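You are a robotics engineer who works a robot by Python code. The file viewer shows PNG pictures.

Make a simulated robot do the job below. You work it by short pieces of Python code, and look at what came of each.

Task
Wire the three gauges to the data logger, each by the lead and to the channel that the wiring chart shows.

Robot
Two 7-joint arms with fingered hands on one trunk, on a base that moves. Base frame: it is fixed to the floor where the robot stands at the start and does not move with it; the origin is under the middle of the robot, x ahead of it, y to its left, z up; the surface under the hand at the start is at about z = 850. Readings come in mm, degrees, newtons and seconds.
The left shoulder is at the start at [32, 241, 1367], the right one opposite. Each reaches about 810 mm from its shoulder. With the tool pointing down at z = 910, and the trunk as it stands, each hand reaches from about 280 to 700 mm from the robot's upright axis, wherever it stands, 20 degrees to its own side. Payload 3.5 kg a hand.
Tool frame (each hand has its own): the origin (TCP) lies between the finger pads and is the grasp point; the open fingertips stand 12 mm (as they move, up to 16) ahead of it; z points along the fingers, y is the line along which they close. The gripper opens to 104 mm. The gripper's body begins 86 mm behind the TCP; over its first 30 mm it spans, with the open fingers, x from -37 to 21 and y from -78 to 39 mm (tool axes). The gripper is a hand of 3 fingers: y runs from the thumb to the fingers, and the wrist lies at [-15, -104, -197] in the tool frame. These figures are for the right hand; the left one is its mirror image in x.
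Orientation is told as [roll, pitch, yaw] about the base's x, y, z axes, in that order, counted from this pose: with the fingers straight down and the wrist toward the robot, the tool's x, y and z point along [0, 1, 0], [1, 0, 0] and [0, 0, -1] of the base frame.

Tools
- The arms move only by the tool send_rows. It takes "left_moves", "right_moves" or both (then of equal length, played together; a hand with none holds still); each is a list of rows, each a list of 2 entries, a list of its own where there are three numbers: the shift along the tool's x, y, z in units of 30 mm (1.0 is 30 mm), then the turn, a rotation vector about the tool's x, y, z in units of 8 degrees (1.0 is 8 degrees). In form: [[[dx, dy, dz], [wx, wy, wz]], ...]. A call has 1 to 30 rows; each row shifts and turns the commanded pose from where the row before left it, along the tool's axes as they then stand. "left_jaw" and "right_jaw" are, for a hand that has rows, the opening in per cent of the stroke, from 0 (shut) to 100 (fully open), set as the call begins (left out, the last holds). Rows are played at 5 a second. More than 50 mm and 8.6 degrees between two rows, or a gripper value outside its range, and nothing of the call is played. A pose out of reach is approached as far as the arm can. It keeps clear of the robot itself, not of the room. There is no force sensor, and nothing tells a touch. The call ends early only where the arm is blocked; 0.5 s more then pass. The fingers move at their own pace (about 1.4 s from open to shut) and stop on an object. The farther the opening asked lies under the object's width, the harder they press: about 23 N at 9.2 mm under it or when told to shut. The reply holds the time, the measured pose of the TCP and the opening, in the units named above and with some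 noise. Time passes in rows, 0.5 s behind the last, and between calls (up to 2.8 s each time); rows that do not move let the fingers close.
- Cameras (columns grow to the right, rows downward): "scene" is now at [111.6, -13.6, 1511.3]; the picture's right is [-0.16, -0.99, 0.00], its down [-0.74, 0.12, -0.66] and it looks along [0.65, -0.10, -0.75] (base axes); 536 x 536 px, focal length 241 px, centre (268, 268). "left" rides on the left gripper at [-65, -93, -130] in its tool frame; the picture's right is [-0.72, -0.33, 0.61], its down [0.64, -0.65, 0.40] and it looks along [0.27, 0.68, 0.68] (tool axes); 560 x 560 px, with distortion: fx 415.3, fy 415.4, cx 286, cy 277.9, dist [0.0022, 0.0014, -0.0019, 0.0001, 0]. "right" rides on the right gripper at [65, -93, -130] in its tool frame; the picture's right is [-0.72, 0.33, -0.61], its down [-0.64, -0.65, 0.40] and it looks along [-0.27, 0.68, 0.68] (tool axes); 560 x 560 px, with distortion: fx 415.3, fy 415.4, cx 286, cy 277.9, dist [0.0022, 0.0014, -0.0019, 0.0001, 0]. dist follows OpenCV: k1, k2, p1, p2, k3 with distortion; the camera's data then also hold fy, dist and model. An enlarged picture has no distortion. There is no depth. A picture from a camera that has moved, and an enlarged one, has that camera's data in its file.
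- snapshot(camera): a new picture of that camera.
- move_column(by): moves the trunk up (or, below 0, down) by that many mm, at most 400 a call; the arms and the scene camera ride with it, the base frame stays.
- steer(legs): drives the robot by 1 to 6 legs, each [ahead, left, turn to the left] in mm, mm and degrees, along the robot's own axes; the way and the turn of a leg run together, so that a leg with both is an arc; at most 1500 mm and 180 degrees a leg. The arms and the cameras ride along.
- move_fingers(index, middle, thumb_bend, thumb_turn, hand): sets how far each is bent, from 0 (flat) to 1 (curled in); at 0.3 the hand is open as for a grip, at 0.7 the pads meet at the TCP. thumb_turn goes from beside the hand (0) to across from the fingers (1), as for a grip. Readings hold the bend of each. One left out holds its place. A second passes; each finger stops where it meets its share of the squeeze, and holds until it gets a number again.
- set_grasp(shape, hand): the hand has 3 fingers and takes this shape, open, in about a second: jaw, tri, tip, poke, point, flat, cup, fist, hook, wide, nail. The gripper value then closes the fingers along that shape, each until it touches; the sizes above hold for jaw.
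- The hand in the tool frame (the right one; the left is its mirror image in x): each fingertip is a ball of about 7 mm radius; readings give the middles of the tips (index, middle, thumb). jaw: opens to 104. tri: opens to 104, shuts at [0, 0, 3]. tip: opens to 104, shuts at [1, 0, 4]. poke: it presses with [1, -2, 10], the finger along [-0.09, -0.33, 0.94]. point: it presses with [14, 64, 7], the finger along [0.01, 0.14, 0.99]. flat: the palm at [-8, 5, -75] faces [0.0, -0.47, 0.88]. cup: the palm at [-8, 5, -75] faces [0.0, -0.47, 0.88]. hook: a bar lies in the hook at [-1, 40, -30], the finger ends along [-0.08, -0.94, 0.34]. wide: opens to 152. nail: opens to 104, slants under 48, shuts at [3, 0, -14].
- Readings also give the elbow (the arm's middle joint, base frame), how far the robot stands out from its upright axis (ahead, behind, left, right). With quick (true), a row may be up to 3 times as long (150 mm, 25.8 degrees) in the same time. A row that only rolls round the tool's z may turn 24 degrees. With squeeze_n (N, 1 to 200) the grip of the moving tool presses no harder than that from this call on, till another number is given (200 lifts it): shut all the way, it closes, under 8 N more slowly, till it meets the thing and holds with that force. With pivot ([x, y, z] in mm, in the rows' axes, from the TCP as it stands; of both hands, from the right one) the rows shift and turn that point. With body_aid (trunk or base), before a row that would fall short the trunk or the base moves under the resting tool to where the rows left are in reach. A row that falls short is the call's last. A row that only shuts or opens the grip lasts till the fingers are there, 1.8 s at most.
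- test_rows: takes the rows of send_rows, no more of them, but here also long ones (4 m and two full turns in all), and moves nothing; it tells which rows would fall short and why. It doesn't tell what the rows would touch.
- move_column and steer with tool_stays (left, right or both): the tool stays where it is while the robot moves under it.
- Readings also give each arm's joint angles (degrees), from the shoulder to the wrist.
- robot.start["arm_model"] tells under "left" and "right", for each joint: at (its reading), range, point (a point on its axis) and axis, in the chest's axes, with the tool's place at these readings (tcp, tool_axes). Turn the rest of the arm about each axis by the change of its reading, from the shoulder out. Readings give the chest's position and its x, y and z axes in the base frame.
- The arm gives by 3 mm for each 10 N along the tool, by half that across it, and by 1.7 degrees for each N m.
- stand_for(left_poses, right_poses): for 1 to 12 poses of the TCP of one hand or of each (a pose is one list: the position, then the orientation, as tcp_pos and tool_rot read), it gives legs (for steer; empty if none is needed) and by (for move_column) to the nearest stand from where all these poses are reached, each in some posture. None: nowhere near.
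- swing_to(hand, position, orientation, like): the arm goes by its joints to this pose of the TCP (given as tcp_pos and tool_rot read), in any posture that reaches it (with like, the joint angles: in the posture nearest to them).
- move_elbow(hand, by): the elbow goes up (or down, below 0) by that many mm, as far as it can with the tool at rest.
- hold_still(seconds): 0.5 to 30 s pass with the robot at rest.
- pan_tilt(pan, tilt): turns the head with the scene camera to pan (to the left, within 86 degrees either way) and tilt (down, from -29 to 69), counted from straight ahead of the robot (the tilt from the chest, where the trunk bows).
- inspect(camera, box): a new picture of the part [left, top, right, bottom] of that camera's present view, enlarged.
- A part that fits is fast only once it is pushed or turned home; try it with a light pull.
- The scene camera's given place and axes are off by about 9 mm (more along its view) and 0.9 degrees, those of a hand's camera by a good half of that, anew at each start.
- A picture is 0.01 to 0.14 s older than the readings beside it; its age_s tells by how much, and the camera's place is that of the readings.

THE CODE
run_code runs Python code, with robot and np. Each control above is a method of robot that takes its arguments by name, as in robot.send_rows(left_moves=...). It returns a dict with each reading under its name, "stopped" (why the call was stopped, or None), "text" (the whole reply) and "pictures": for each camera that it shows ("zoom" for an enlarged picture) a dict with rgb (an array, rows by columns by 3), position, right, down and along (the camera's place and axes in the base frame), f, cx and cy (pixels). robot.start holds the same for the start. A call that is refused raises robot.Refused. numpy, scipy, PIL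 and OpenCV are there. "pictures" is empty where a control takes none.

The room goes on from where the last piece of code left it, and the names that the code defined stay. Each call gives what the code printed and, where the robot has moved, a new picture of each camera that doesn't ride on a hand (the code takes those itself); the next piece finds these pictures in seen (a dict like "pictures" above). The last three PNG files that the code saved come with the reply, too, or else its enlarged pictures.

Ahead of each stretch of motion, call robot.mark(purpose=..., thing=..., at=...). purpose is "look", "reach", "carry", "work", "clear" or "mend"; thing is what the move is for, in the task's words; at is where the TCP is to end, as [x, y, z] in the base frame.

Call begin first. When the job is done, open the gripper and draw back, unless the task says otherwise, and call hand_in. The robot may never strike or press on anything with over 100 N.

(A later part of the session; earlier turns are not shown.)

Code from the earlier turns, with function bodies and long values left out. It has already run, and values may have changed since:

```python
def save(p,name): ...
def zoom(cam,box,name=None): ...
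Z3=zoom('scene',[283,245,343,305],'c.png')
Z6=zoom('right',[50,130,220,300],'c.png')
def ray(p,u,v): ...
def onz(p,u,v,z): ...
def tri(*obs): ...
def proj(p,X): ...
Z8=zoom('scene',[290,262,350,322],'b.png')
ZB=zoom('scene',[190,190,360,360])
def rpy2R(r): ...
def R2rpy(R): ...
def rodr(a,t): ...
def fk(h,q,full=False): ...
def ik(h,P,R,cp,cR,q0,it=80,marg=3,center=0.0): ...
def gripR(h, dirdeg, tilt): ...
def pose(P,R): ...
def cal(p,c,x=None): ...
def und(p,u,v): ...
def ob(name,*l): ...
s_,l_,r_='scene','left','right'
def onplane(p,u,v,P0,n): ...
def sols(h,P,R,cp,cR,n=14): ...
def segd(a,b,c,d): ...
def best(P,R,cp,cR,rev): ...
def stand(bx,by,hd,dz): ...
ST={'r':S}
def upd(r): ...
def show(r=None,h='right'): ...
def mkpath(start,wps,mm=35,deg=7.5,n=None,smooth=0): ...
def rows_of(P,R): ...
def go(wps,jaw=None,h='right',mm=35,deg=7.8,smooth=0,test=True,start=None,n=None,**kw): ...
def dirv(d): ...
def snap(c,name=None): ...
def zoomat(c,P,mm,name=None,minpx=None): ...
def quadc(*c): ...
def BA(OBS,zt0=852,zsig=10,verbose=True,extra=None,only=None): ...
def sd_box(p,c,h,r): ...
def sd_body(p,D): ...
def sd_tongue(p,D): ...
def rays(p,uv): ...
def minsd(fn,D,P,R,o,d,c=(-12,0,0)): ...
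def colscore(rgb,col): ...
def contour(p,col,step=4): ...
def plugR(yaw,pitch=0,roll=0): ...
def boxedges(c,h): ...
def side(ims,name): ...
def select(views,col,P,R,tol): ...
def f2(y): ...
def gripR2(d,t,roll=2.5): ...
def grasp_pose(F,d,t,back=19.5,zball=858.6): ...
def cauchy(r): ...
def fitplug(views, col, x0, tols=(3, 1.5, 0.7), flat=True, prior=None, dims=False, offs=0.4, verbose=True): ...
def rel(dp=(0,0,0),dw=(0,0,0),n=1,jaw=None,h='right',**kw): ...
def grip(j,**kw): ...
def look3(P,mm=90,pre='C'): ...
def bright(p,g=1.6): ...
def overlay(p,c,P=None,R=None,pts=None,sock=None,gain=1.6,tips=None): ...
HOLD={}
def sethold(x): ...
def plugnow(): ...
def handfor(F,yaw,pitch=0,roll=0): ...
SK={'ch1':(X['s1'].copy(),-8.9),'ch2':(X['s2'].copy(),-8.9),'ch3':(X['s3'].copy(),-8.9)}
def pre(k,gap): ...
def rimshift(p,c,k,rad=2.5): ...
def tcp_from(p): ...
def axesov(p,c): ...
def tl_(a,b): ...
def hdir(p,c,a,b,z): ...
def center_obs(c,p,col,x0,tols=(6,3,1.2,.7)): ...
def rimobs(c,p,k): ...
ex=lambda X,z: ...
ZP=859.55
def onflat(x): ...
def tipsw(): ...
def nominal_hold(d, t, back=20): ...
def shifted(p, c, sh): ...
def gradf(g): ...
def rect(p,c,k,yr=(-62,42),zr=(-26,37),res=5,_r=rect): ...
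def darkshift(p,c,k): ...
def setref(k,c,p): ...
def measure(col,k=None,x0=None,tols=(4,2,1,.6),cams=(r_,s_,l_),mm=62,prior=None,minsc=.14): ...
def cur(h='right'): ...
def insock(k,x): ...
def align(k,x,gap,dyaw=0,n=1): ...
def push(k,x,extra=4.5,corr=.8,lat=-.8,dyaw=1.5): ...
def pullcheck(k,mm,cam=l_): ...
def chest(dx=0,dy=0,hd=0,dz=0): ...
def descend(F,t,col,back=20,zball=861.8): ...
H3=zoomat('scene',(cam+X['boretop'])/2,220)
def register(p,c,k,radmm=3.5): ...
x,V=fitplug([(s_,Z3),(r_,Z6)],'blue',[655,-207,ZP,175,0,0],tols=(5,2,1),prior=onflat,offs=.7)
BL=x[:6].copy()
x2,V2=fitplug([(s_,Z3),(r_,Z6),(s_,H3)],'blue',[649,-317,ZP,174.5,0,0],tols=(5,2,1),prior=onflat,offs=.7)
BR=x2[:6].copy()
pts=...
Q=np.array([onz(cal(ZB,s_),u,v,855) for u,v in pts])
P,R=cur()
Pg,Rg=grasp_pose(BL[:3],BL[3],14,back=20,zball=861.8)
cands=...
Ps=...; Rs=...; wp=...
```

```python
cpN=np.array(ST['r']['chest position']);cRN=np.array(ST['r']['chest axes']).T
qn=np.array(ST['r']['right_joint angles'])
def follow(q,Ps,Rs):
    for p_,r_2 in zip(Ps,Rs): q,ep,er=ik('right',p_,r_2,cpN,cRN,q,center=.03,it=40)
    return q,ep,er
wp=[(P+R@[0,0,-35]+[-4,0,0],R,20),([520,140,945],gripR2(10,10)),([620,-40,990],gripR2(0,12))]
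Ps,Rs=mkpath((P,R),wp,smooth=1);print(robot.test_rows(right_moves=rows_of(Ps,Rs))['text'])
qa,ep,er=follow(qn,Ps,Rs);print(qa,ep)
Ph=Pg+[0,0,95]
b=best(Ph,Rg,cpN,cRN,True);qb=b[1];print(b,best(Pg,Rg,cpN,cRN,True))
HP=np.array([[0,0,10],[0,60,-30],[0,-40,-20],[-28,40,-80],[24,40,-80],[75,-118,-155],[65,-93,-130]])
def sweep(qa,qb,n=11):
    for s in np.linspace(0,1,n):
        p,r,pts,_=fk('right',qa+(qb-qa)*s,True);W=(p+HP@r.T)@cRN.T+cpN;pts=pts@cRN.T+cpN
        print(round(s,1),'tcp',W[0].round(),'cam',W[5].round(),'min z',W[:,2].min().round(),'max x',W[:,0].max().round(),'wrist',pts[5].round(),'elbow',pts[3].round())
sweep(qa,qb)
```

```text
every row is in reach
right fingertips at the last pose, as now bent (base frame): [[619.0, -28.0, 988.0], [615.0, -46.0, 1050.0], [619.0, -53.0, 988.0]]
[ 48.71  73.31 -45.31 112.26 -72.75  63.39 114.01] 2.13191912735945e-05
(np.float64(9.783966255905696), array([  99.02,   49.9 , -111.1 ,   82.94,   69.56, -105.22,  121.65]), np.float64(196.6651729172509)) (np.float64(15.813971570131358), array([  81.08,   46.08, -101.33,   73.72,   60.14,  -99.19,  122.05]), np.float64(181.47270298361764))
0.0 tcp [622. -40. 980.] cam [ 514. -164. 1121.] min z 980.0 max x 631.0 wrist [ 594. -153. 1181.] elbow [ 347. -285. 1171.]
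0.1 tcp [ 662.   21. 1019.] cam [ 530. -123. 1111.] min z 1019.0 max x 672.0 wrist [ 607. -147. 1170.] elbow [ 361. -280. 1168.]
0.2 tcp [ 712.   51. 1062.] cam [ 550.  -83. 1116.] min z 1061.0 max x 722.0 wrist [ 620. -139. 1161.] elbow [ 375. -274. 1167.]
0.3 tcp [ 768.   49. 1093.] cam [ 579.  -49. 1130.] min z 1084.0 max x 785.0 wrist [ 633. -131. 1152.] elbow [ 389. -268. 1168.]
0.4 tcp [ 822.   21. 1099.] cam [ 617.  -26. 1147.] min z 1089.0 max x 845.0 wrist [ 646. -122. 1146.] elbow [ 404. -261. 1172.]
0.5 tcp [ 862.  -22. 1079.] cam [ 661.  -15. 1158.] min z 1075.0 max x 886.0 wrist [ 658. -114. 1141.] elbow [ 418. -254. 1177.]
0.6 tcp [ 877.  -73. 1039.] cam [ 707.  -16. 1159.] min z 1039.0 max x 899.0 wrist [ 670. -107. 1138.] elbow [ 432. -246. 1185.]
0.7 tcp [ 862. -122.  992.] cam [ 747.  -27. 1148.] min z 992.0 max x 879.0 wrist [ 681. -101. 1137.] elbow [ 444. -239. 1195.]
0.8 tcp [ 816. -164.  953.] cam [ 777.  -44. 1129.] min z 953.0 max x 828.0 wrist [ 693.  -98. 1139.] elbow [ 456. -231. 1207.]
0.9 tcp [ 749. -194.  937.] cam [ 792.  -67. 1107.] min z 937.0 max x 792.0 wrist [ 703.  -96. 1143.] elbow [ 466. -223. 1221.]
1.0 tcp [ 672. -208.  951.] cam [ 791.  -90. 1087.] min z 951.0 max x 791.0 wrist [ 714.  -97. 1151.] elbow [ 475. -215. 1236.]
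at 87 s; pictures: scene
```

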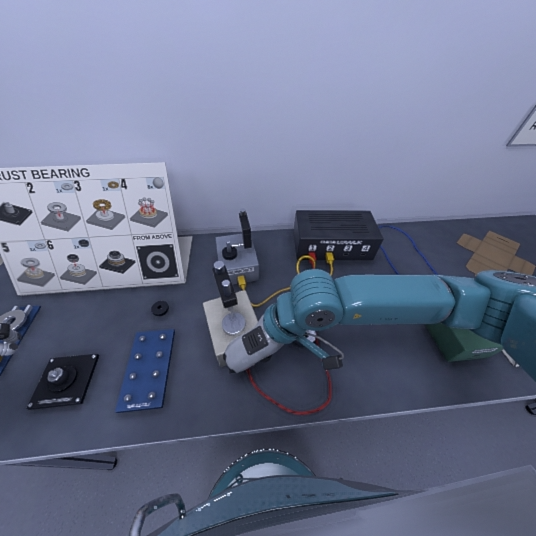

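```python
wp=[(P+R@[0,0,-35]+[-4,0,0],R,20),([520,140,945],gripR2(10,10)),([600,10,985],gripR2(2,20)),([680,-50,1020],gripR2(0,32))]
Ps,Rs=mkpath((P,R),wp,smooth=1);print(len(Ps),robot.test_rows(right_moves=rows_of(Ps,Rs))['text'])
qa,ep,er=follow(qn,Ps,Rs);print(qa,ep)
for Pb,Rb in[([700,-190,1020],gripR2(-130,14)),([690,-200,1010],gripR2(-160,14))]:
    b=best(np.array(Pb),Rb,cpN,cRN,True);print(b);sweep(qa,b[1])
```

```text
14 every row is in reach
right fingertips at the last pose, as now bent (base frame): [[681.0, -38.0, 1018.0], [655.0, -56.0, 1076.0], [680.0, -63.0, 1018.0]]
[ 44.55  74.5  -39.36 112.86 -77.81  50.31 104.68] 3.036171428418843e-05
(np.float64(21.448684998252162), array([ 96.01,  64.9 , -94.75, 108.01,  47.73, -93.55,  79.51]), np.float64(207.5556372720753))
0.0 tcp [ 685.  -50. 1012.] cam [ 534. -172. 1106.] min z 1012.0 max x 685.0 wrist [ 588. -162. 1190.] elbow [ 339. -288. 1172.]
0.1 tcp [ 712.   -3. 1058.] cam [ 548. -136. 1103.] min z 1058.0 max x 712.0 wrist [ 594. -154. 1190.] elbow [ 348. -286. 1174.]
0.2 tcp [ 742.   18. 1106.] cam [ 561. -101. 1108.] min z 1103.0 max x 742.0 wrist [ 600. -146. 1190.] elbow [ 356. -283. 1176.]
0.3 tcp [ 774.   16. 1146.] cam [ 577.  -70. 1122.] min z 1122.0 max x 774.0 wrist [ 605. -137. 1190.] elbow [ 365. -281. 1179.]
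0.4 tcp [ 806.   -5. 1167.] cam [ 595.  -46. 1138.] min z 1138.0 max x 806.0 wrist [ 610. -129. 1192.] elbow [ 373. -278. 1184.]
0.5 tcp [ 831.  -39. 1167.] cam [ 616.  -29. 1154.] min z 1150.0 max x 831.0 wrist [ 615. -121. 1193.] elbow [ 382. -276. 1189.]
0.6 tcp [ 844.  -78. 1146.] cam [ 637.  -20. 1165.] min z 1134.0 max x 852.0 wrist [ 620. -114. 1196.] elbow [ 390. -273. 1196.]
0.7 tcp [ 839. -116. 1110.] cam [ 656.  -17. 1169.] min z 1107.0 max x 857.0 wrist [ 624. -107. 1199.] elbow [ 397. -270. 1204.]
0.8 tcp [ 812. -149. 1068.] cam [ 671.  -18. 1166.] min z 1068.0 max x 842.0 wrist [ 628. -101. 1202.] elbow [ 403. -268. 1213.]
0.9 tcp [ 764. -175. 1032.] cam [ 678.  -21. 1158.] min z 1032.0 max x 805.0 wrist [ 632.  -96. 1206.] elbow [ 409. -265. 1222.]
1.0 tcp [ 699. -192. 1010.] cam [ 676.  -26. 1147.] min z 1010.0 max x 756.0 wrist [ 635.  -92. 1210.] elbow [ 414. -263. 1233.]
(np.float64(11.345235182344112), array([ 104.17,   55.34, -107.89,   95.42,   60.28, -103.65,  104.32]), np.float64(211.83468981464543))
0.0 tcp [ 685.  -50. 1012.] cam [ 534. -172. 1106.] min z 1012.0 max x 685.0 wrist [ 588. -162. 1190.] elbow [ 339. -288. 1172.]
0.1 tcp [ 716.    1. 1056.] cam [ 549. -129. 1101.] min z 1056.0 max x 716.0 wrist [ 599. -153. 1185.] elbow [ 352. -284. 1171.]
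0.2 tcp [ 752.   23. 1102.] cam [ 566.  -88. 1109.] min z 1096.0 max x 752.0 wrist [ 610. -144. 1181.] elbow [ 365. -279. 1171.]
0.3 tcp [ 792.   18. 1135.] cam [ 588.  -54. 1126.] min z 1121.0 max x 792.0 wrist [ 620. -133. 1178.] elbow [ 379. -274. 1174.]
0.4 tcp [ 830.   -6. 1147.] cam [ 615.  -28. 1146.] min z 1131.0 max x 832.0 wrist [ 631. -123. 1176.] elbow [ 392. -269. 1179.]
0.5 tcp [ 858.  -42. 1135.] cam [ 646.  -13. 1164.] min z 1123.0 max x 868.0 wrist [ 641. -112. 1177.] elbow [ 405. -263. 1186.]
0.6 tcp [ 870.  -82. 1104.] cam [ 679.   -7. 1174.] min z 1100.0 max x 885.0 wrist [ 650. -103. 1178.] elbow [ 417. -258. 1196.]
0.7 tcp [ 857. -122. 1062.] cam [ 710.   -9. 1174.] min z 1062.0 max x 877.0 wrist [ 659.  -95. 1181.] elbow [ 429. -252. 1208.]
0.8 tcp [ 819. -156. 1023.] cam [ 735.  -17. 1166.] min z 1023.0 max x 843.0 wrist [ 668.  -89. 1186.] elbow [ 439. -246. 1221.]
0.9 tcp [ 760. -184. 1000.] cam [ 749.  -30. 1152.] min z 1000.0 max x 793.0 wrist [ 675.  -84. 1192.] elbow [ 447. -240. 1237.]
1.0 tcp [ 688. -201. 1000.] cam [ 751.  -46. 1137.] min z 1000.0 max x 751.0 wrist [ 683.  -83. 1200.] elbow [ 453. -234. 1254.]
at 87 s; pictures: scene
```

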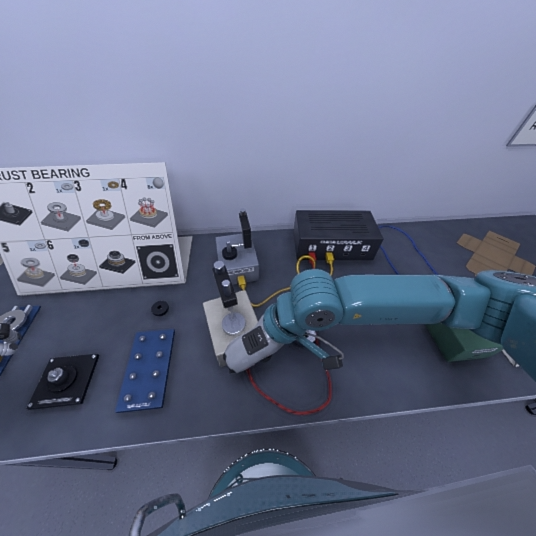

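```python
robot.mark(purpose='clear',thing="red lead's plug in the WIDTH gauge",at=wp[0][0].tolist())
grip(33)
robot.mark(purpose='reach',thing="blue lead's plug",at=Pg.tolist())
go(wp,start=cur(),smooth=1);show()
Pb,Rb=np.array([705,-185,1025.]),gripR2(-125,16)
like=best(Pb,Rb,cpN,cRN,True)[1];print(like)
try:
    upd(robot.swing_to(hand='right',position=Pb.tolist(),orientation=R2rpy(Rb).tolist(),like=like.tolist()));show()
except robot.Refused as e: print('refused',e)
side([bright(zoomat('scene',SK['WID'][0],130),1.2),bright(zoomat('left',SK['WID'][0],80),1.2)],'a.png')
```

```text
w 36.0 [[0.0, 25.2, 3.7], [-9.4, -4.7, -48.6], [-0.6, -25.9, 3.6]] [0.56, 0.93, 0.57, 1.0] [528.0, 237.3, 888.6] None
13 rows; pos err [-0.91  0.71 -1.32] rot err [ 0.16 -0.37  0.31]
time 92.2
stopped None
right_tcp_pos [679.0, -49.3, 1018.4]
right_tool_rot [-32.5, -2.7, 90.4]
right_gripper_width 35.5
right_fingertips [[0.0, 25.2, 3.7], [-9.4, -4.7, -48.6], [-0.6, -25.9, 3.6]]
right_bend [0.56, 0.93, 0.57, 1.0]
right_joint angles [62.4, 78.0, -61.2, 112.7, -72.5, 44.0, 101.6]
right_elbow [340.1, -292.0, 1198.2]
robot x, y, heading [198.5, 233.8, 0.4]
chest position [235.9, 237.1, 1236.3]
[ 96.36  64.31 -94.48 108.16  47.17 -92.67  74.73]
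time 95.6
stopped None
right_tcp_pos [705.9, -185.6, 1024.7]
right_tool_rot [-15.8, -2.5, -34.9]
right_gripper_width 35.5
right_fingertips [[0.0, 25.2, 3.7], [-9.4, -4.7, -48.6], [-0.6, -25.9, 3.6]]
right_bend [0.56, 0.93, 0.57, 1.0]
right_joint angles [91.6, 64.3, -89.0, 107.8, 45.6, -93.6, 73.3]
right_elbow [415.6, -260.2, 1224.5]
robot x, y, heading [198.5, 233.8, 0.4]
chest position [236.0, 236.6, 1238.0]
at 96 s; pictures: scene, a.png
```

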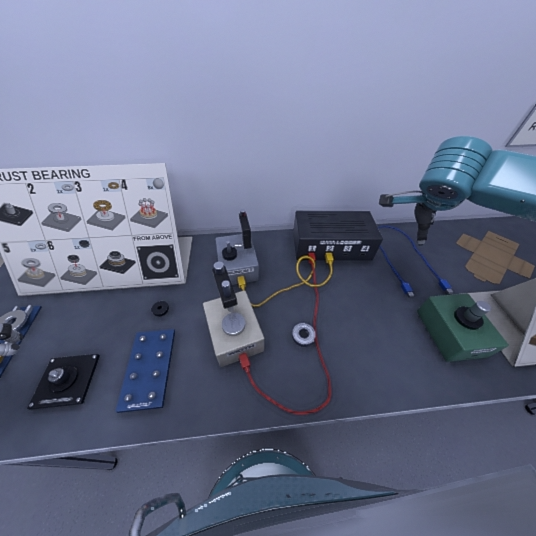

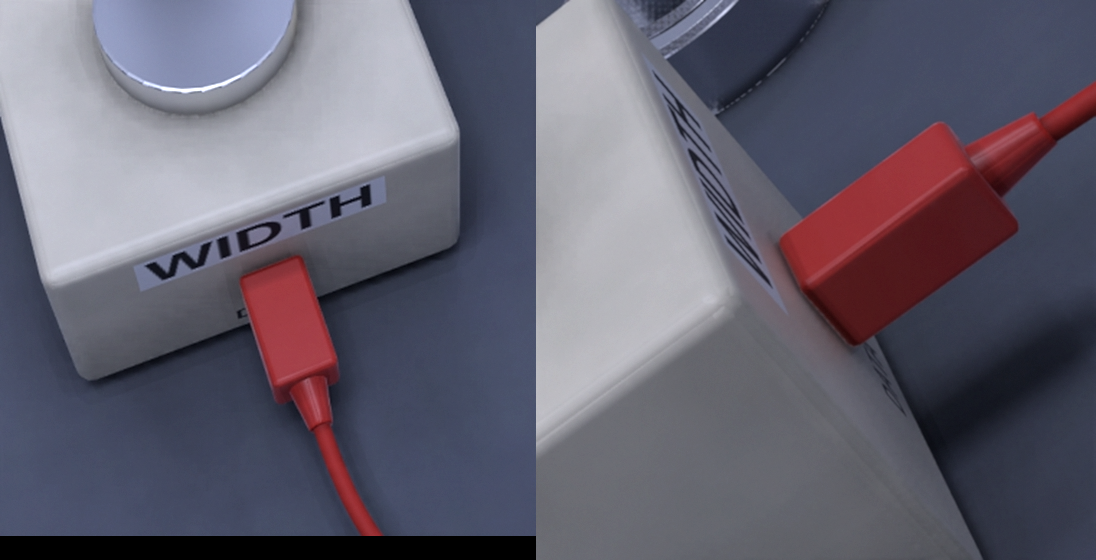

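```python
E8=zoomat('scene',BL[:3]+[14,0,0],70);E9=zoomat('scene',BR[:3]+[14,0,0],70)
x,V=fitplug([(s_,E8),(s_,Z3),(r_,Z6)],'blue',BL,prior=onflat,offs=.7);BL=x[:6].copy()
x,V=fitplug([(s_,E9),(s_,Z3),(r_,Z6)],'blue',BR,prior=onflat,offs=.7);BR=x[:6].copy()
Pg,Rg=grasp_pose(BL[:3],BL[3],14,back=20,zball=861.8)
Ps,Rs=mkpath(cur(),[(Pg+[0,0,85],Rg),(Pg,Rg)]);t=robot.test_rows(right_moves=rows_of(Ps,Rs))['text'];print(t);assert 'every row is in' in t
go([(Pg+[0,0,85],Rg)],start=cur(),deg=8.3);show()
G1=zoomat('right',BL[:3]+[14,0,0],70)
x,V=fitplug([(r_,G1),(s_,E8)],'blue',BL,prior=onflat,offs=.8);BL=x[:6].copy()
side([overlay(p,c,x[:3],plugR(*x[3:6]),uv) for c,p,uv,o,d in V]+[bright(zoomat('scene',[780,-120,960],260))],'a.png')
```

```text
fit [ 653.82 -207.01  859.58  177.39   -0.      0.     -0.05   -0.09   -0.27    0.24    0.22    0.22] cost 1.6 pts [104, 12, 22]
fit [ 648.28 -316.85  859.55  177.36   -0.      0.      0.17   -0.25   -0.43    0.23    0.15    0.21] cost 2.1 pts [105, 17, 31]
every row is in reach
right fingertips at the last pose, as now bent (base frame): [[672.0, -234.0, 863.0], [678.0, -202.0, 914.0], [675.0, -183.0, 861.0]]
7 rows; pos err [-0.51 -0.24  0.25] rot err [-0.32  0.29 -0.49]
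time 97.5
stopped None
right_tcp_pos [674.0, -208.6, 950.3]
right_tool_rot [-14.3, -2.8, -93.0]
right_gripper_width 35.5
right_fingertips [[0.0, 25.2, 3.7], [-9.4, -4.7, -48.6], [-0.6, -25.9, 3.6]]
right_bend [0.56, 0.93, 0.57, 1.0]
right_joint angles [85.7, 50.7, -92.6, 81.6, 58.8, -111.9, 117.9]
right_elbow [468.0, -219.1, 1197.4]
robot x, y, heading [198.5, 233.8, 0.4]
chest position [235.3, 237.2, 1238.0]
fit [ 654.46 -207.29  859.51  177.36   -0.01    0.      0.3     0.29   -0.13   -0.53] cost 3.4 pts [152, 103]
at 98 s; pictures: scene, a.png
```

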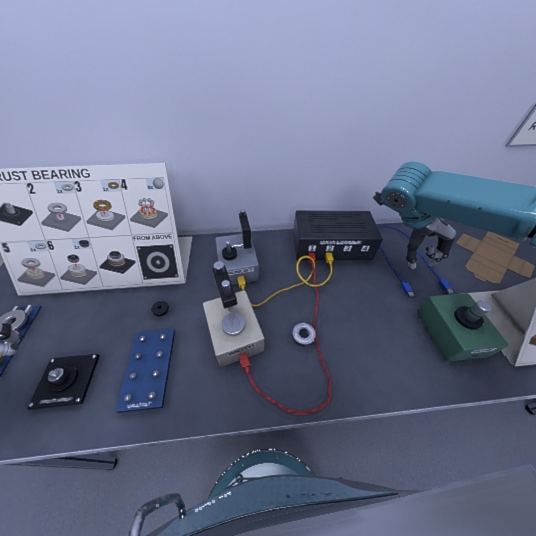

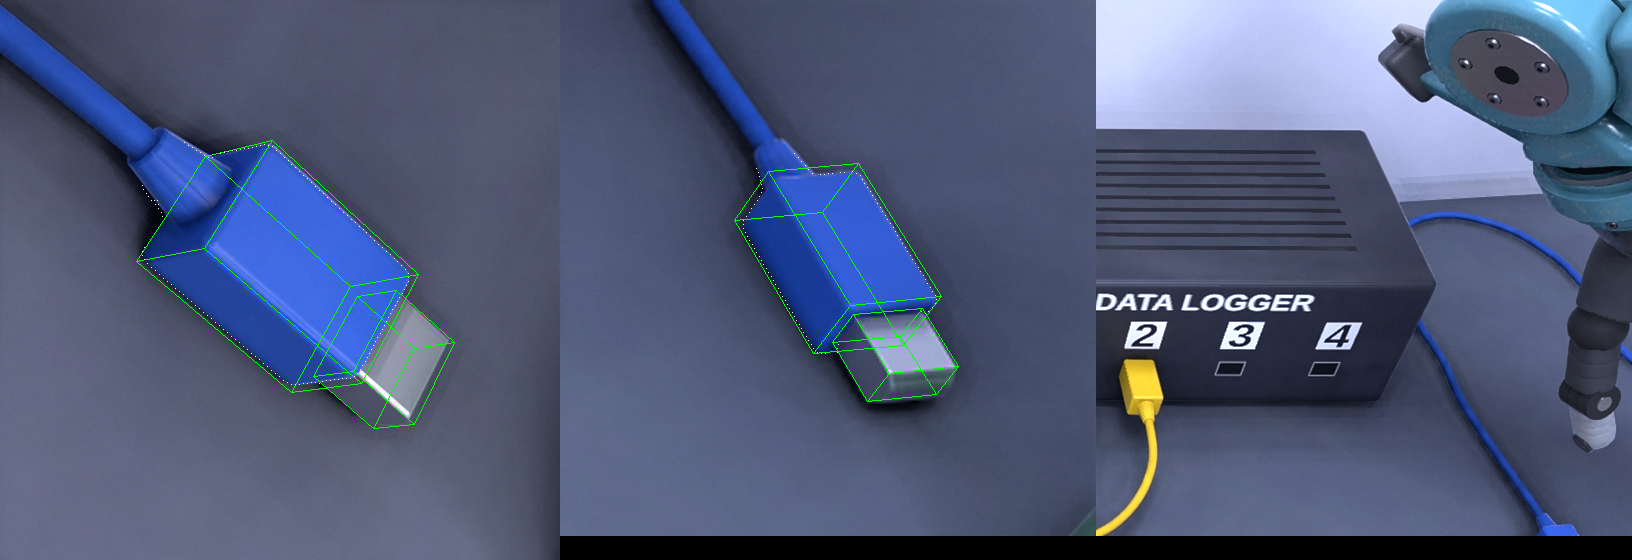

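```python
x=descend(BL,14,'blue',back=20,zball=861.8)
P,R=cur();HOLD['p']=R.T@(x[:3]-P)+[0,-.5,-1];HOLD['R']=R.T@plugR(*x[3:6])
Pe,Re=handfor(pre('BORE',12),-3.7);print(Pe,R2rpy(Re))
wp=[(P+[0,0,22],R,11),([672,-190,920],gripR2(-175,14)),([650,-145,935],gripR2(-140,14)),([590,-125,935],gripR2(-90,14)),([510,-128,925],gripR2(-45,14)),([440,-160,908],gripR2(-12,14)),(Pe+[-6,25,3],Re,30),(Pe,Re,20)]
Ps,Rs=mkpath((P,R),wp,deg=10,mm=45);print(len(Ps),robot.test_rows(right_moves=rows_of(Ps,Rs))['text'])
```

```text
4 rows; pos err [0.16 1.74 0.23] rot err [ 0.07 -0.25  0.16]
fit [ 653.49 -207.21  859.58  177.27   -0.02    0.02   -0.      0.  ] cost 2.7 pts [99]
tips in plug frame [[-20.94  22.61   4.2 ]
 [-20.24 -28.45   2.19]] tcp [ 675.34 -205.52  866.25] [675.6, -207.2, 864.8] [[0.0, 25.2, 3.7], [-9.4, -4.7, -48.6], [-0.6, -25.9, 3.6]]
[ 423.78 -236.37  889.6 ] [-13.73  -2.4   86.54]
24 every row is in reach
right fingertips at the last pose, as now bent (base frame): [[427.0, -214.0, 887.0], [422.0, -245.0, 938.0], [424.0, -265.0, 886.0]]
at 99 s; pictures: scene, a.png
```

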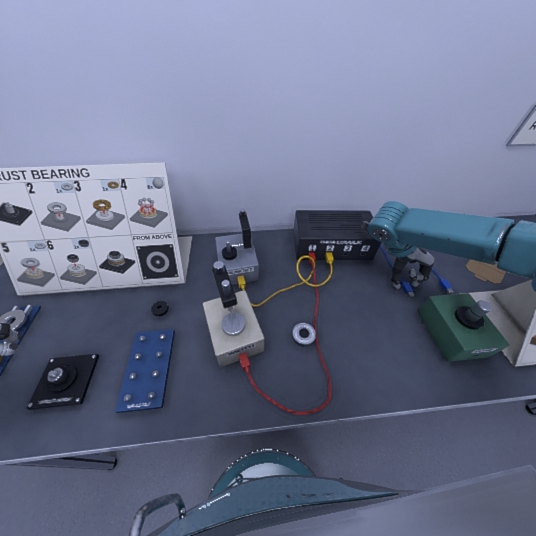

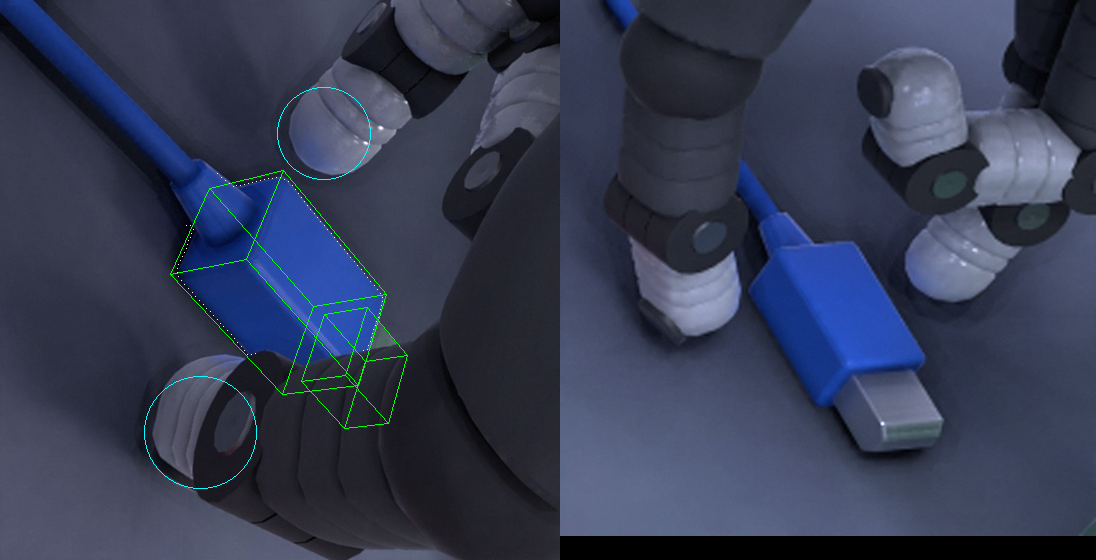

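```python
grip(0)
P,R=cur();HOLD['p'][1]=0.;Pe,Re=handfor(pre('BORE',12),-3.7)
wp[-2:]=[(Pe+[-6,25,3],Re,30),(Pe,Re,20)]
robot.mark(purpose='carry',thing="blue lead's plug to the BORE gauge",at=handfor(SK['BORE'][0],-3.7)[0].tolist())
go(wp,start=(P,R),smooth=2,deg=8.3,mm=36);show()
x,V=measure('blue','BORE',minsc=.17)
```

```text
w 10.7 [[1.7, 11.3, 4.8], [-8.6, -2.4, -52.8], [0.1, -13.1, 2.9]] [0.67, 0.97, 0.65, 1.0] [676.0, -206.8, 865.3] None
26 rows; pos err [ 0.14 -2.58  0.84] rot err [0.15 0.28 0.15]
time 106.5
stopped None
right_tcp_pos [424.2, -238.0, 890.7]
right_tool_rot [-13.5, -2.6, 86.7]
right_gripper_width 9.8
right_fingertips [[1.7, 11.3, 4.8], [-9.1, -1.6, -59.5], [1.0, -13.3, 2.1]]
right_bend [0.66, 1.0, 0.65, 1.0]
right_joint angles [78.7, 112.2, -110.9, 104.9, 138.6, -55.4, -130.0]
right_elbow [169.0, -294.8, 1250.1]
robot x, y, heading [198.5, 233.9, 0.4]
chest position [236.1, 237.1, 1236.0]
right reg 0.26 [0.77 0.33]
scene reg 0.81 [-1.13  0.26]
left reg 0.65 [-0.43  1.62]
fit [ 445.09 -236.58  884.42    0.97   -2.17   31.52    0.     -0.07    0.08   -0.12    0.09    0.08] cost 10.0 pts [45, 83, 135]
tip in socket frame [-12.44   0.76   0.27] face [-24.19  -0.2   -0.17] dyaw,pitch,roll 4.67 [-2.17 31.52]
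at 107 s; pictures: scene, a.png, b.png
```

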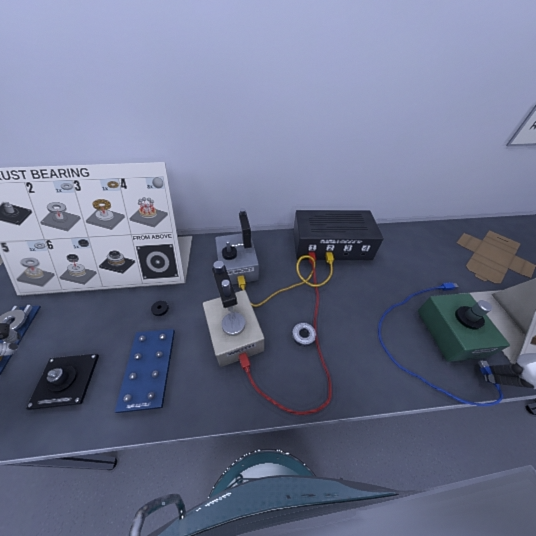

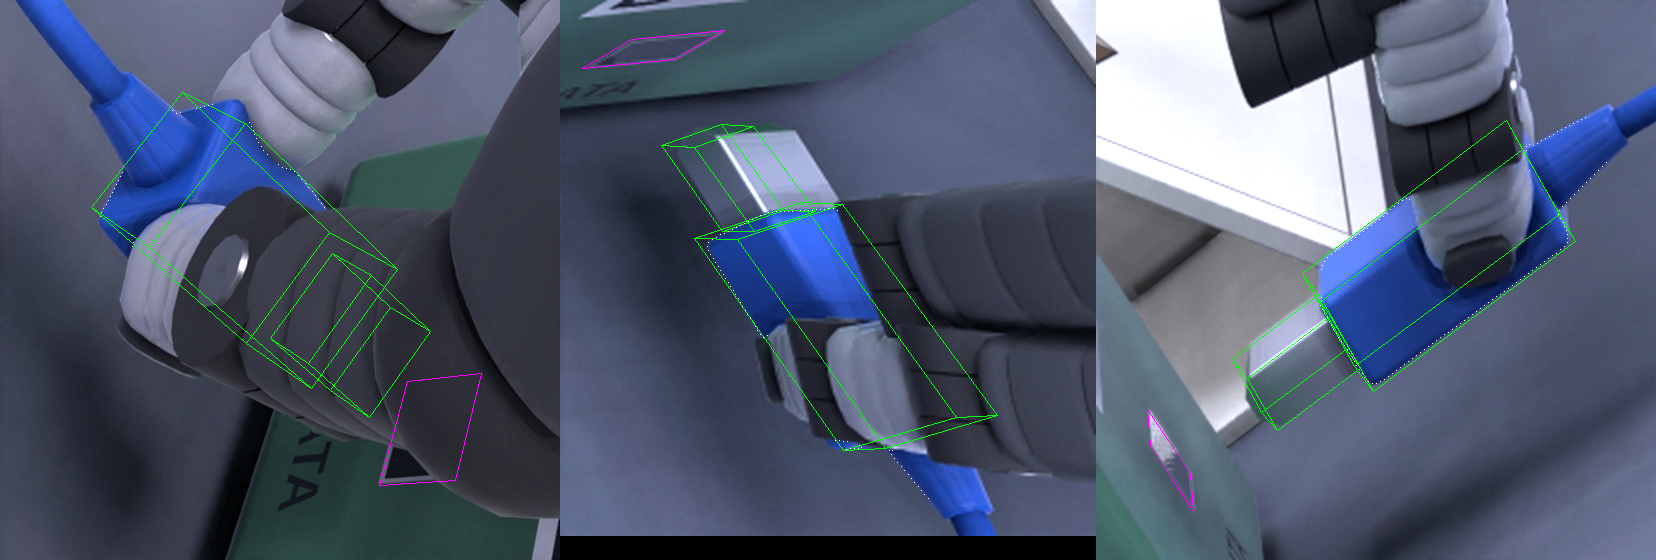

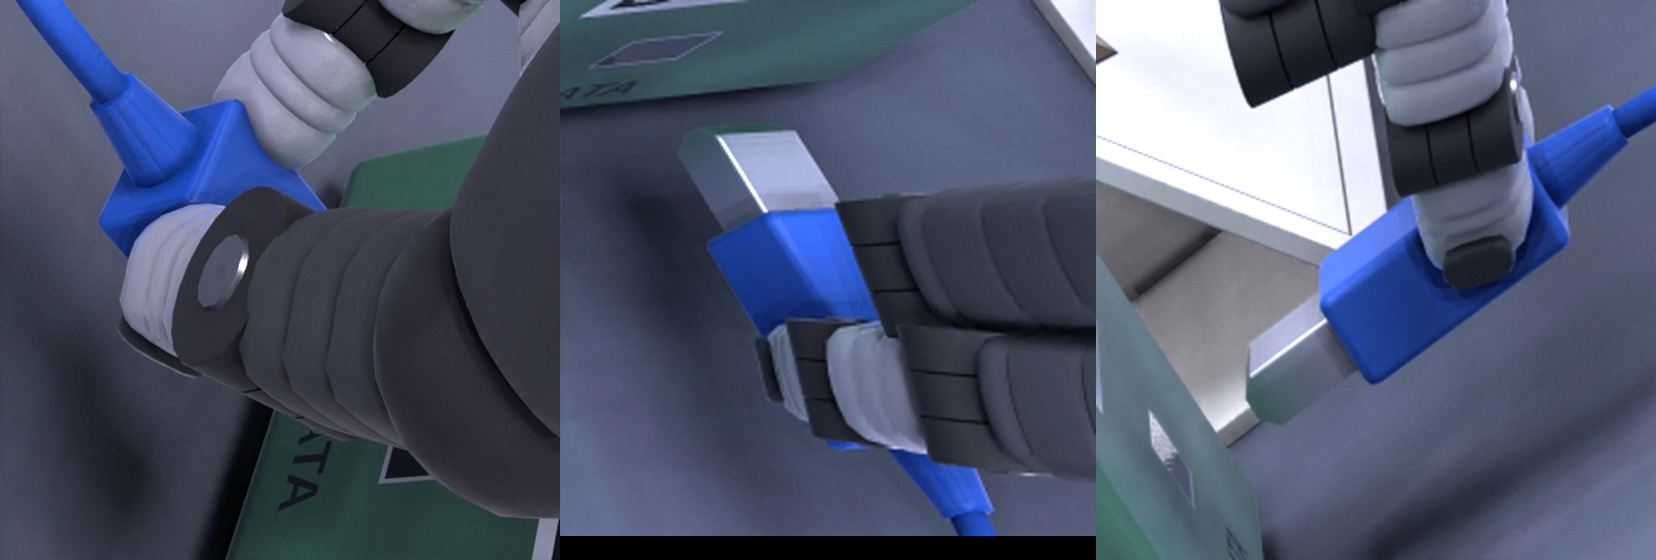

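```python
x,V=measure('blue','BORE',x0=np.r_[x[:3],-3.7,0,0],tols=(2,1,.6),prior=lambda x:[x[5]/3],minsc=.17)
side([bright(zoomat('scene',[640,-290,860],200)),bright(zoomat('left',[640,-290,860],200))],'b.png')
```

```text
right reg 0.26 [0.78 0.35]
scene reg 0.81 [-1.13  0.26]
left reg 0.64 [-0.43  1.62]
fit [ 444.42 -239.43  883.7    -6.3    -0.11    1.59    0.16    0.11    0.01    0.17    0.02    0.07] cost 7.3 pts [71, 90, 136]
tip in socket frame [-12.89  -3.61  -0.87] face [-24.68  -3.08  -0.9 ] dyaw,pitch,roll -2.6 [-0.11  1.59]
at 107 s; pictures: a.png, b.png
```

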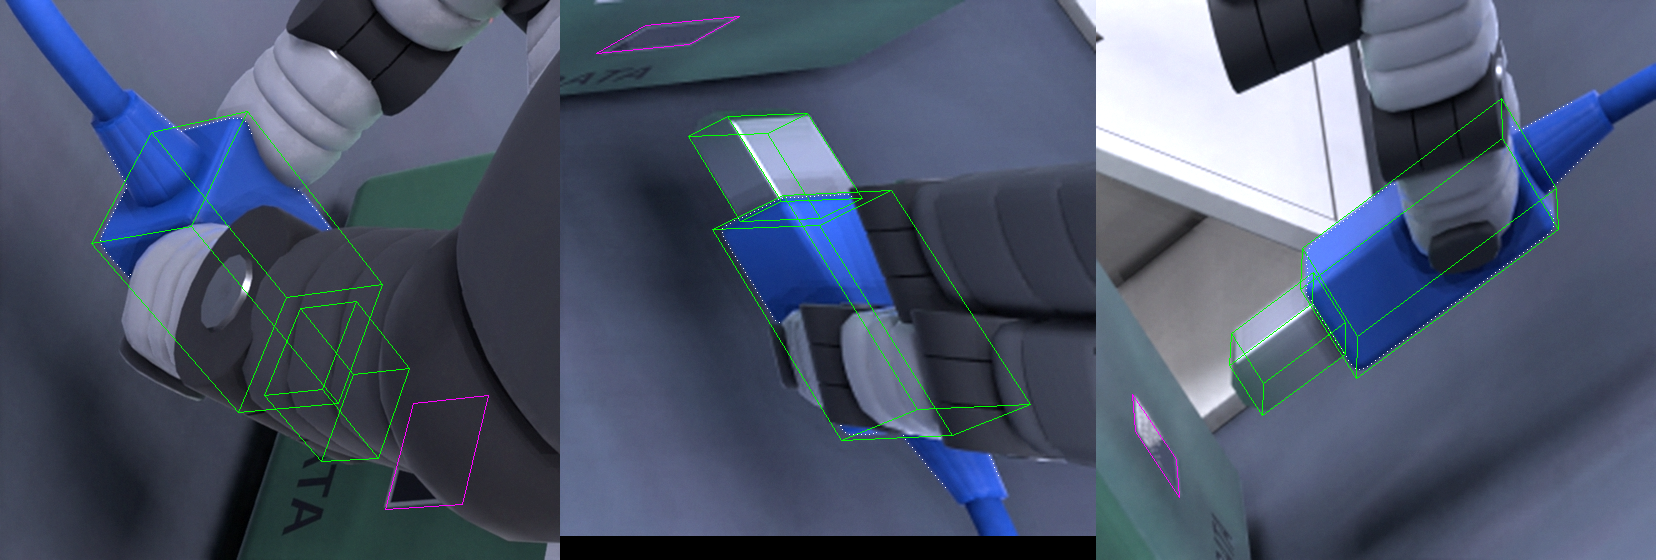

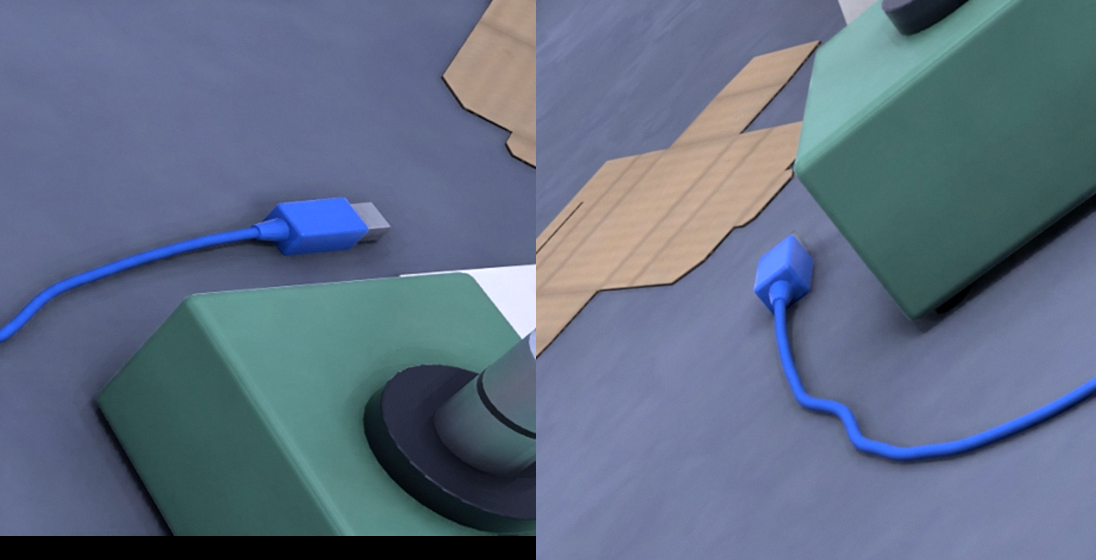

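```python
align('BORE',x,2.4,n=2)
x,V=measure('blue','BORE',tols=(2.5,1.2,.6),prior=lambda x:[x[5]/3],minsc=.17)
```

```text
hold [-18.36  -0.65  11.35] [   4.16 -166.72   -1.88]
moved [11.21  2.36  0.94] turned [-1.65  0.26  2.41] at [ 435.19 -235.54  891.43] [-13.3, -0.9, 89.1] w 9.8 stopped None
right reg 0.21 [ 0.74 -0.33]
scene reg 0.7 [-1.02  0.25]
left reg 0.67 [-0.43  1.76]
fit [ 455.35 -237.64  885.25   -3.91    0.15   -0.32   -0.12   -0.12    0.04   -0.07   -0.08    0.07] cost 7.3 pts [72, 70, 136]
tip in socket frame [-2.09 -0.63  0.62] face [-13.89  -0.59   0.65] dyaw,pitch,roll -0.21 [ 0.15 -0.32]
at 107 s; pictures: scene, a.png, b.png
```

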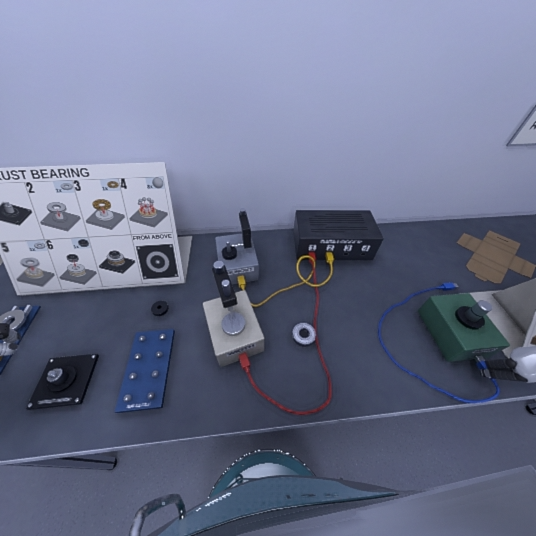

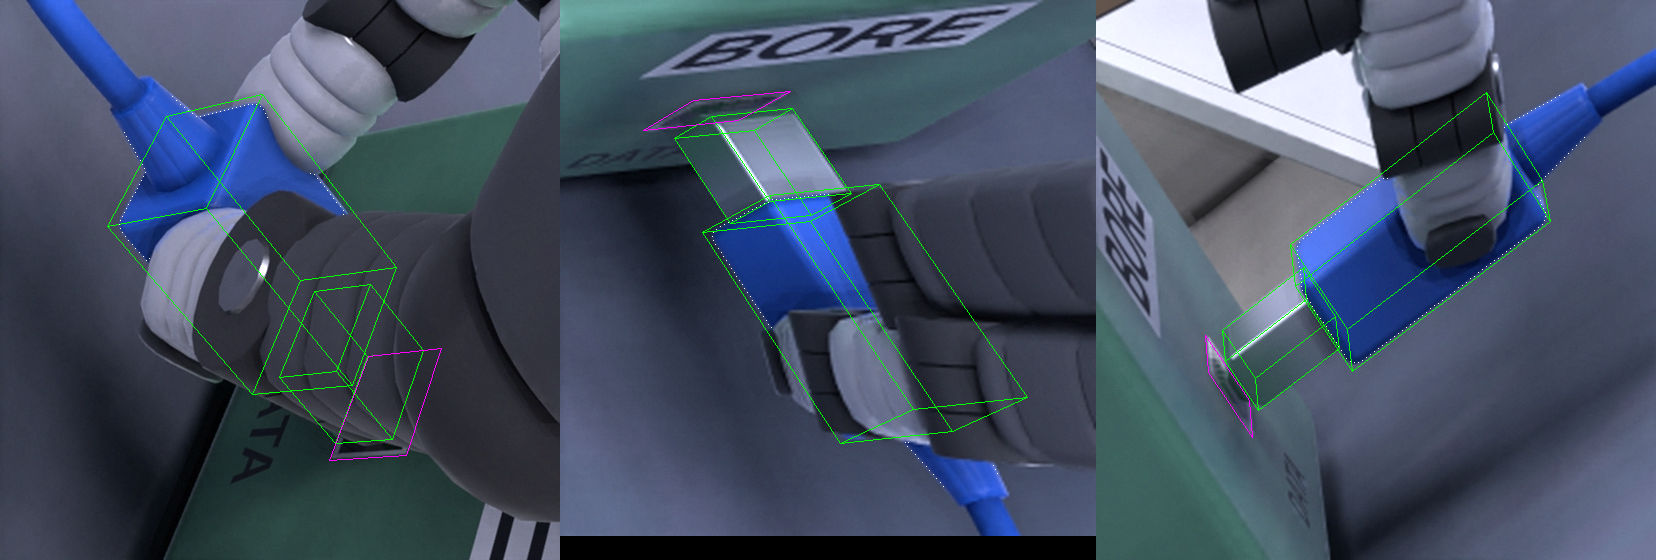

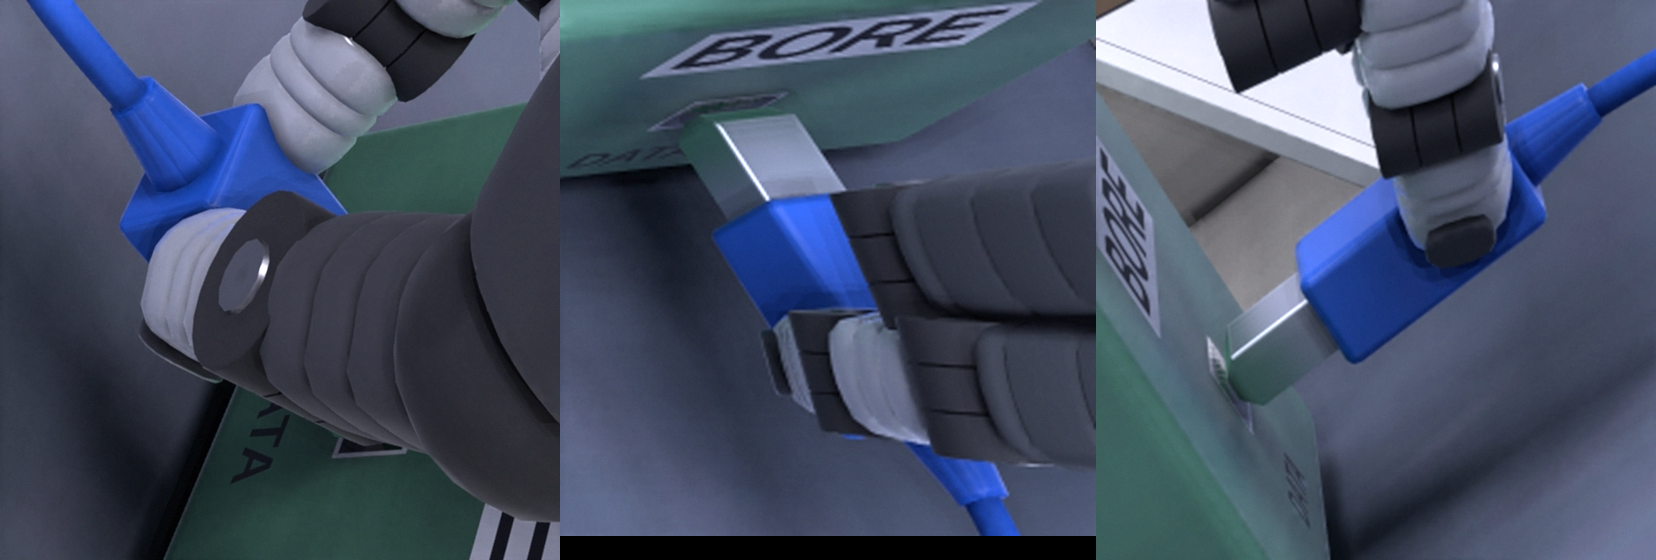

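```python
push('BORE',x,extra=7.5,corr=1.0,lat=-3.5,dyaw=3.5)
x,V=measure('blue','BORE',x0=np.r_[SK['BORE'][0]-1.5*dirv(-3.7),-4.5,0,0],tols=(3,1.5,.6),prior=lambda x:[x[5]/3],minsc=.17)
```

```text
hold [-18.24  -1.88  10.61] [   4.14 -166.56   -2.24]
asked [21.39 -2.87 -0.62] moved [14.86 -2.25  0.24] None [[1.7, 11.3, 4.8], [-9.1, -1.6, -59.5], [2.7, -11.9, 1.4]]
right reg 0.05 [0.65 0.27]
scene reg 0.62 [-0.87  0.31]
left reg 0.61 [1.13 0.37]
fit [ 468.95 -238.18  884.97   -0.49    1.33    0.95   -0.19   -0.09   -0.01    0.     -0.01    0.02] cost 8.0 pts [76, 94, 137]
tip in socket frame [11.49  0.41  0.1 ] face [-0.29 -0.25  0.38] dyaw,pitch,roll 3.21 [1.33 0.95]
at 109 s; pictures: scene, a.png, b.png
```

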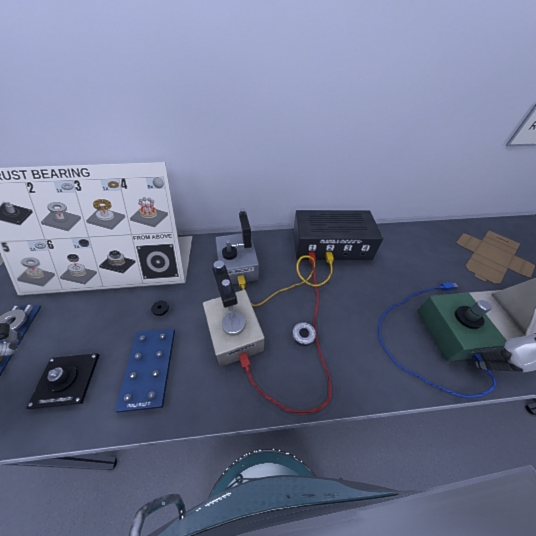

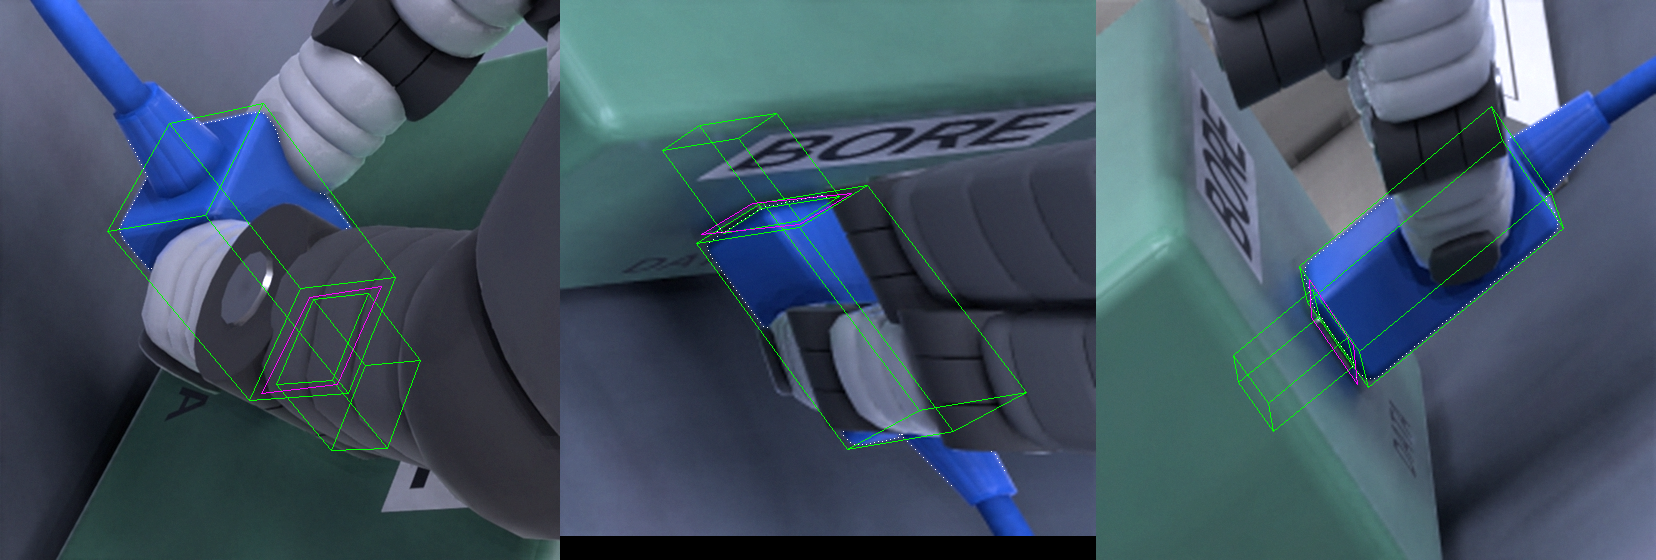

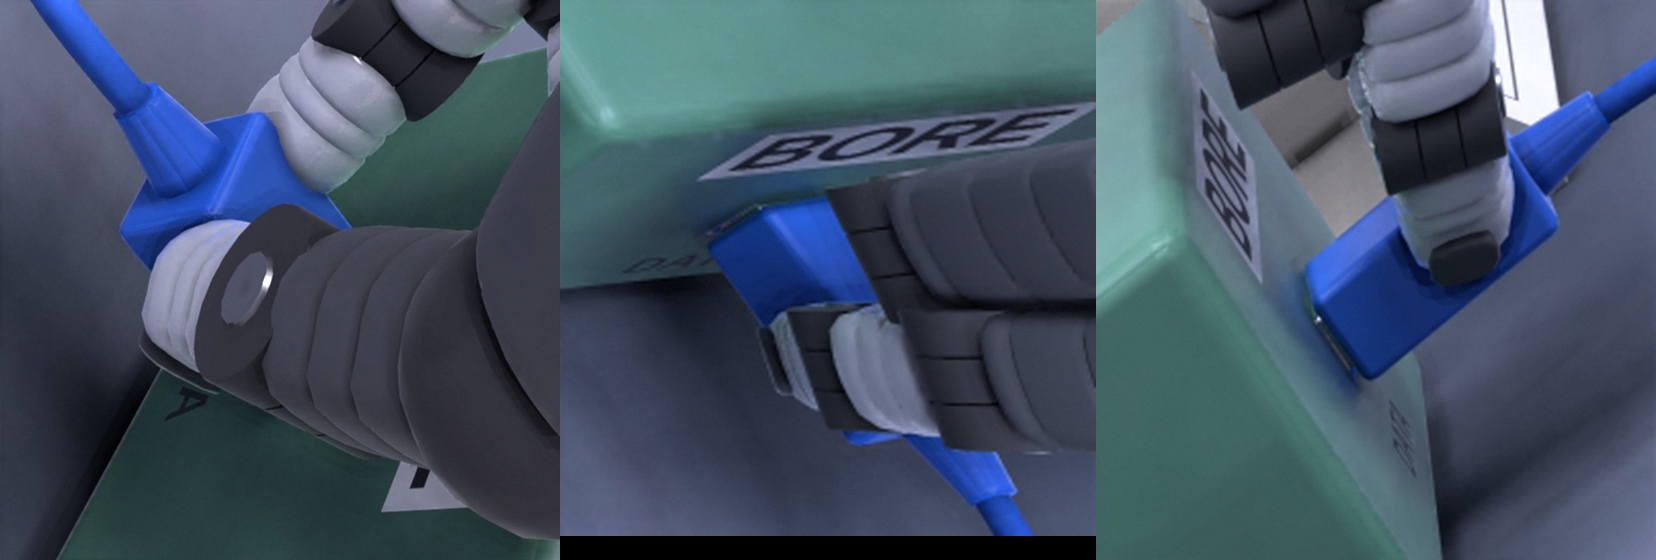

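```python
c=SK['BORE'][0]-10*dirv(-3.7);a=zoomat('left',c,80)
rel(-7.8*dirv(-3.7)+2.8*dirv(86.3),dw=[0,0,-2.5],n=2);print(ST['r']['right_fingertips'])
b=zoomat('left',c,80)
E9=zoomat('scene',[660,-310,860],90);E10=zoomat('left',[660,-310,860],90)
c0=onz(cal(E9,s_),*np.median(contour(E9,'blue',1),axis=0),ZP);print(c0)
Zs=zoomat('scene',[640,-290,860],200);F=onz(cal(Zs,s_),358,222,ZP+3);Bk=onz(cal(Zs,s_),283,229,ZP+3);print(F,Bk)
x,V=fitplug([(s_,E9),(l_,E10)],'blue',np.r_[F[:2],ZP,np.degrees(np.arctan2(*(F-Bk)[[1,0]])),0,0],tols=(5,2,1),prior=onflat,offs=.9);BR=x[:6].copy()
side([bright(a),bright(b)],'a.png');side([overlay(p,c,x[:3],plugR(*x[3:6]),uv) for c,p,uv,o,d in V],'b.png')
```

```text
moved [-1.6   1.17 -0.88] turned [-0.01 -0.78 -2.77] at [ 448.27 -237.57  890.79] [-13.5, -1.0, 90.2] w 10.7 stopped None
[[1.7, 11.3, 4.8], [-9.1, -1.6, -59.5], [0.5, -13.3, 2.3]]
[ 652.27 -298.92  859.55]
[ 653.44 -334.93  862.55] [ 654.8  -304.56  862.55]
fit [ 655.52 -334.49  859.59  -91.59    0.     -0.      0.26   -0.45    0.63    0.59] cost 2.8 pts [126, 90]
at 110 s; pictures: scene, a.png, b.png
```

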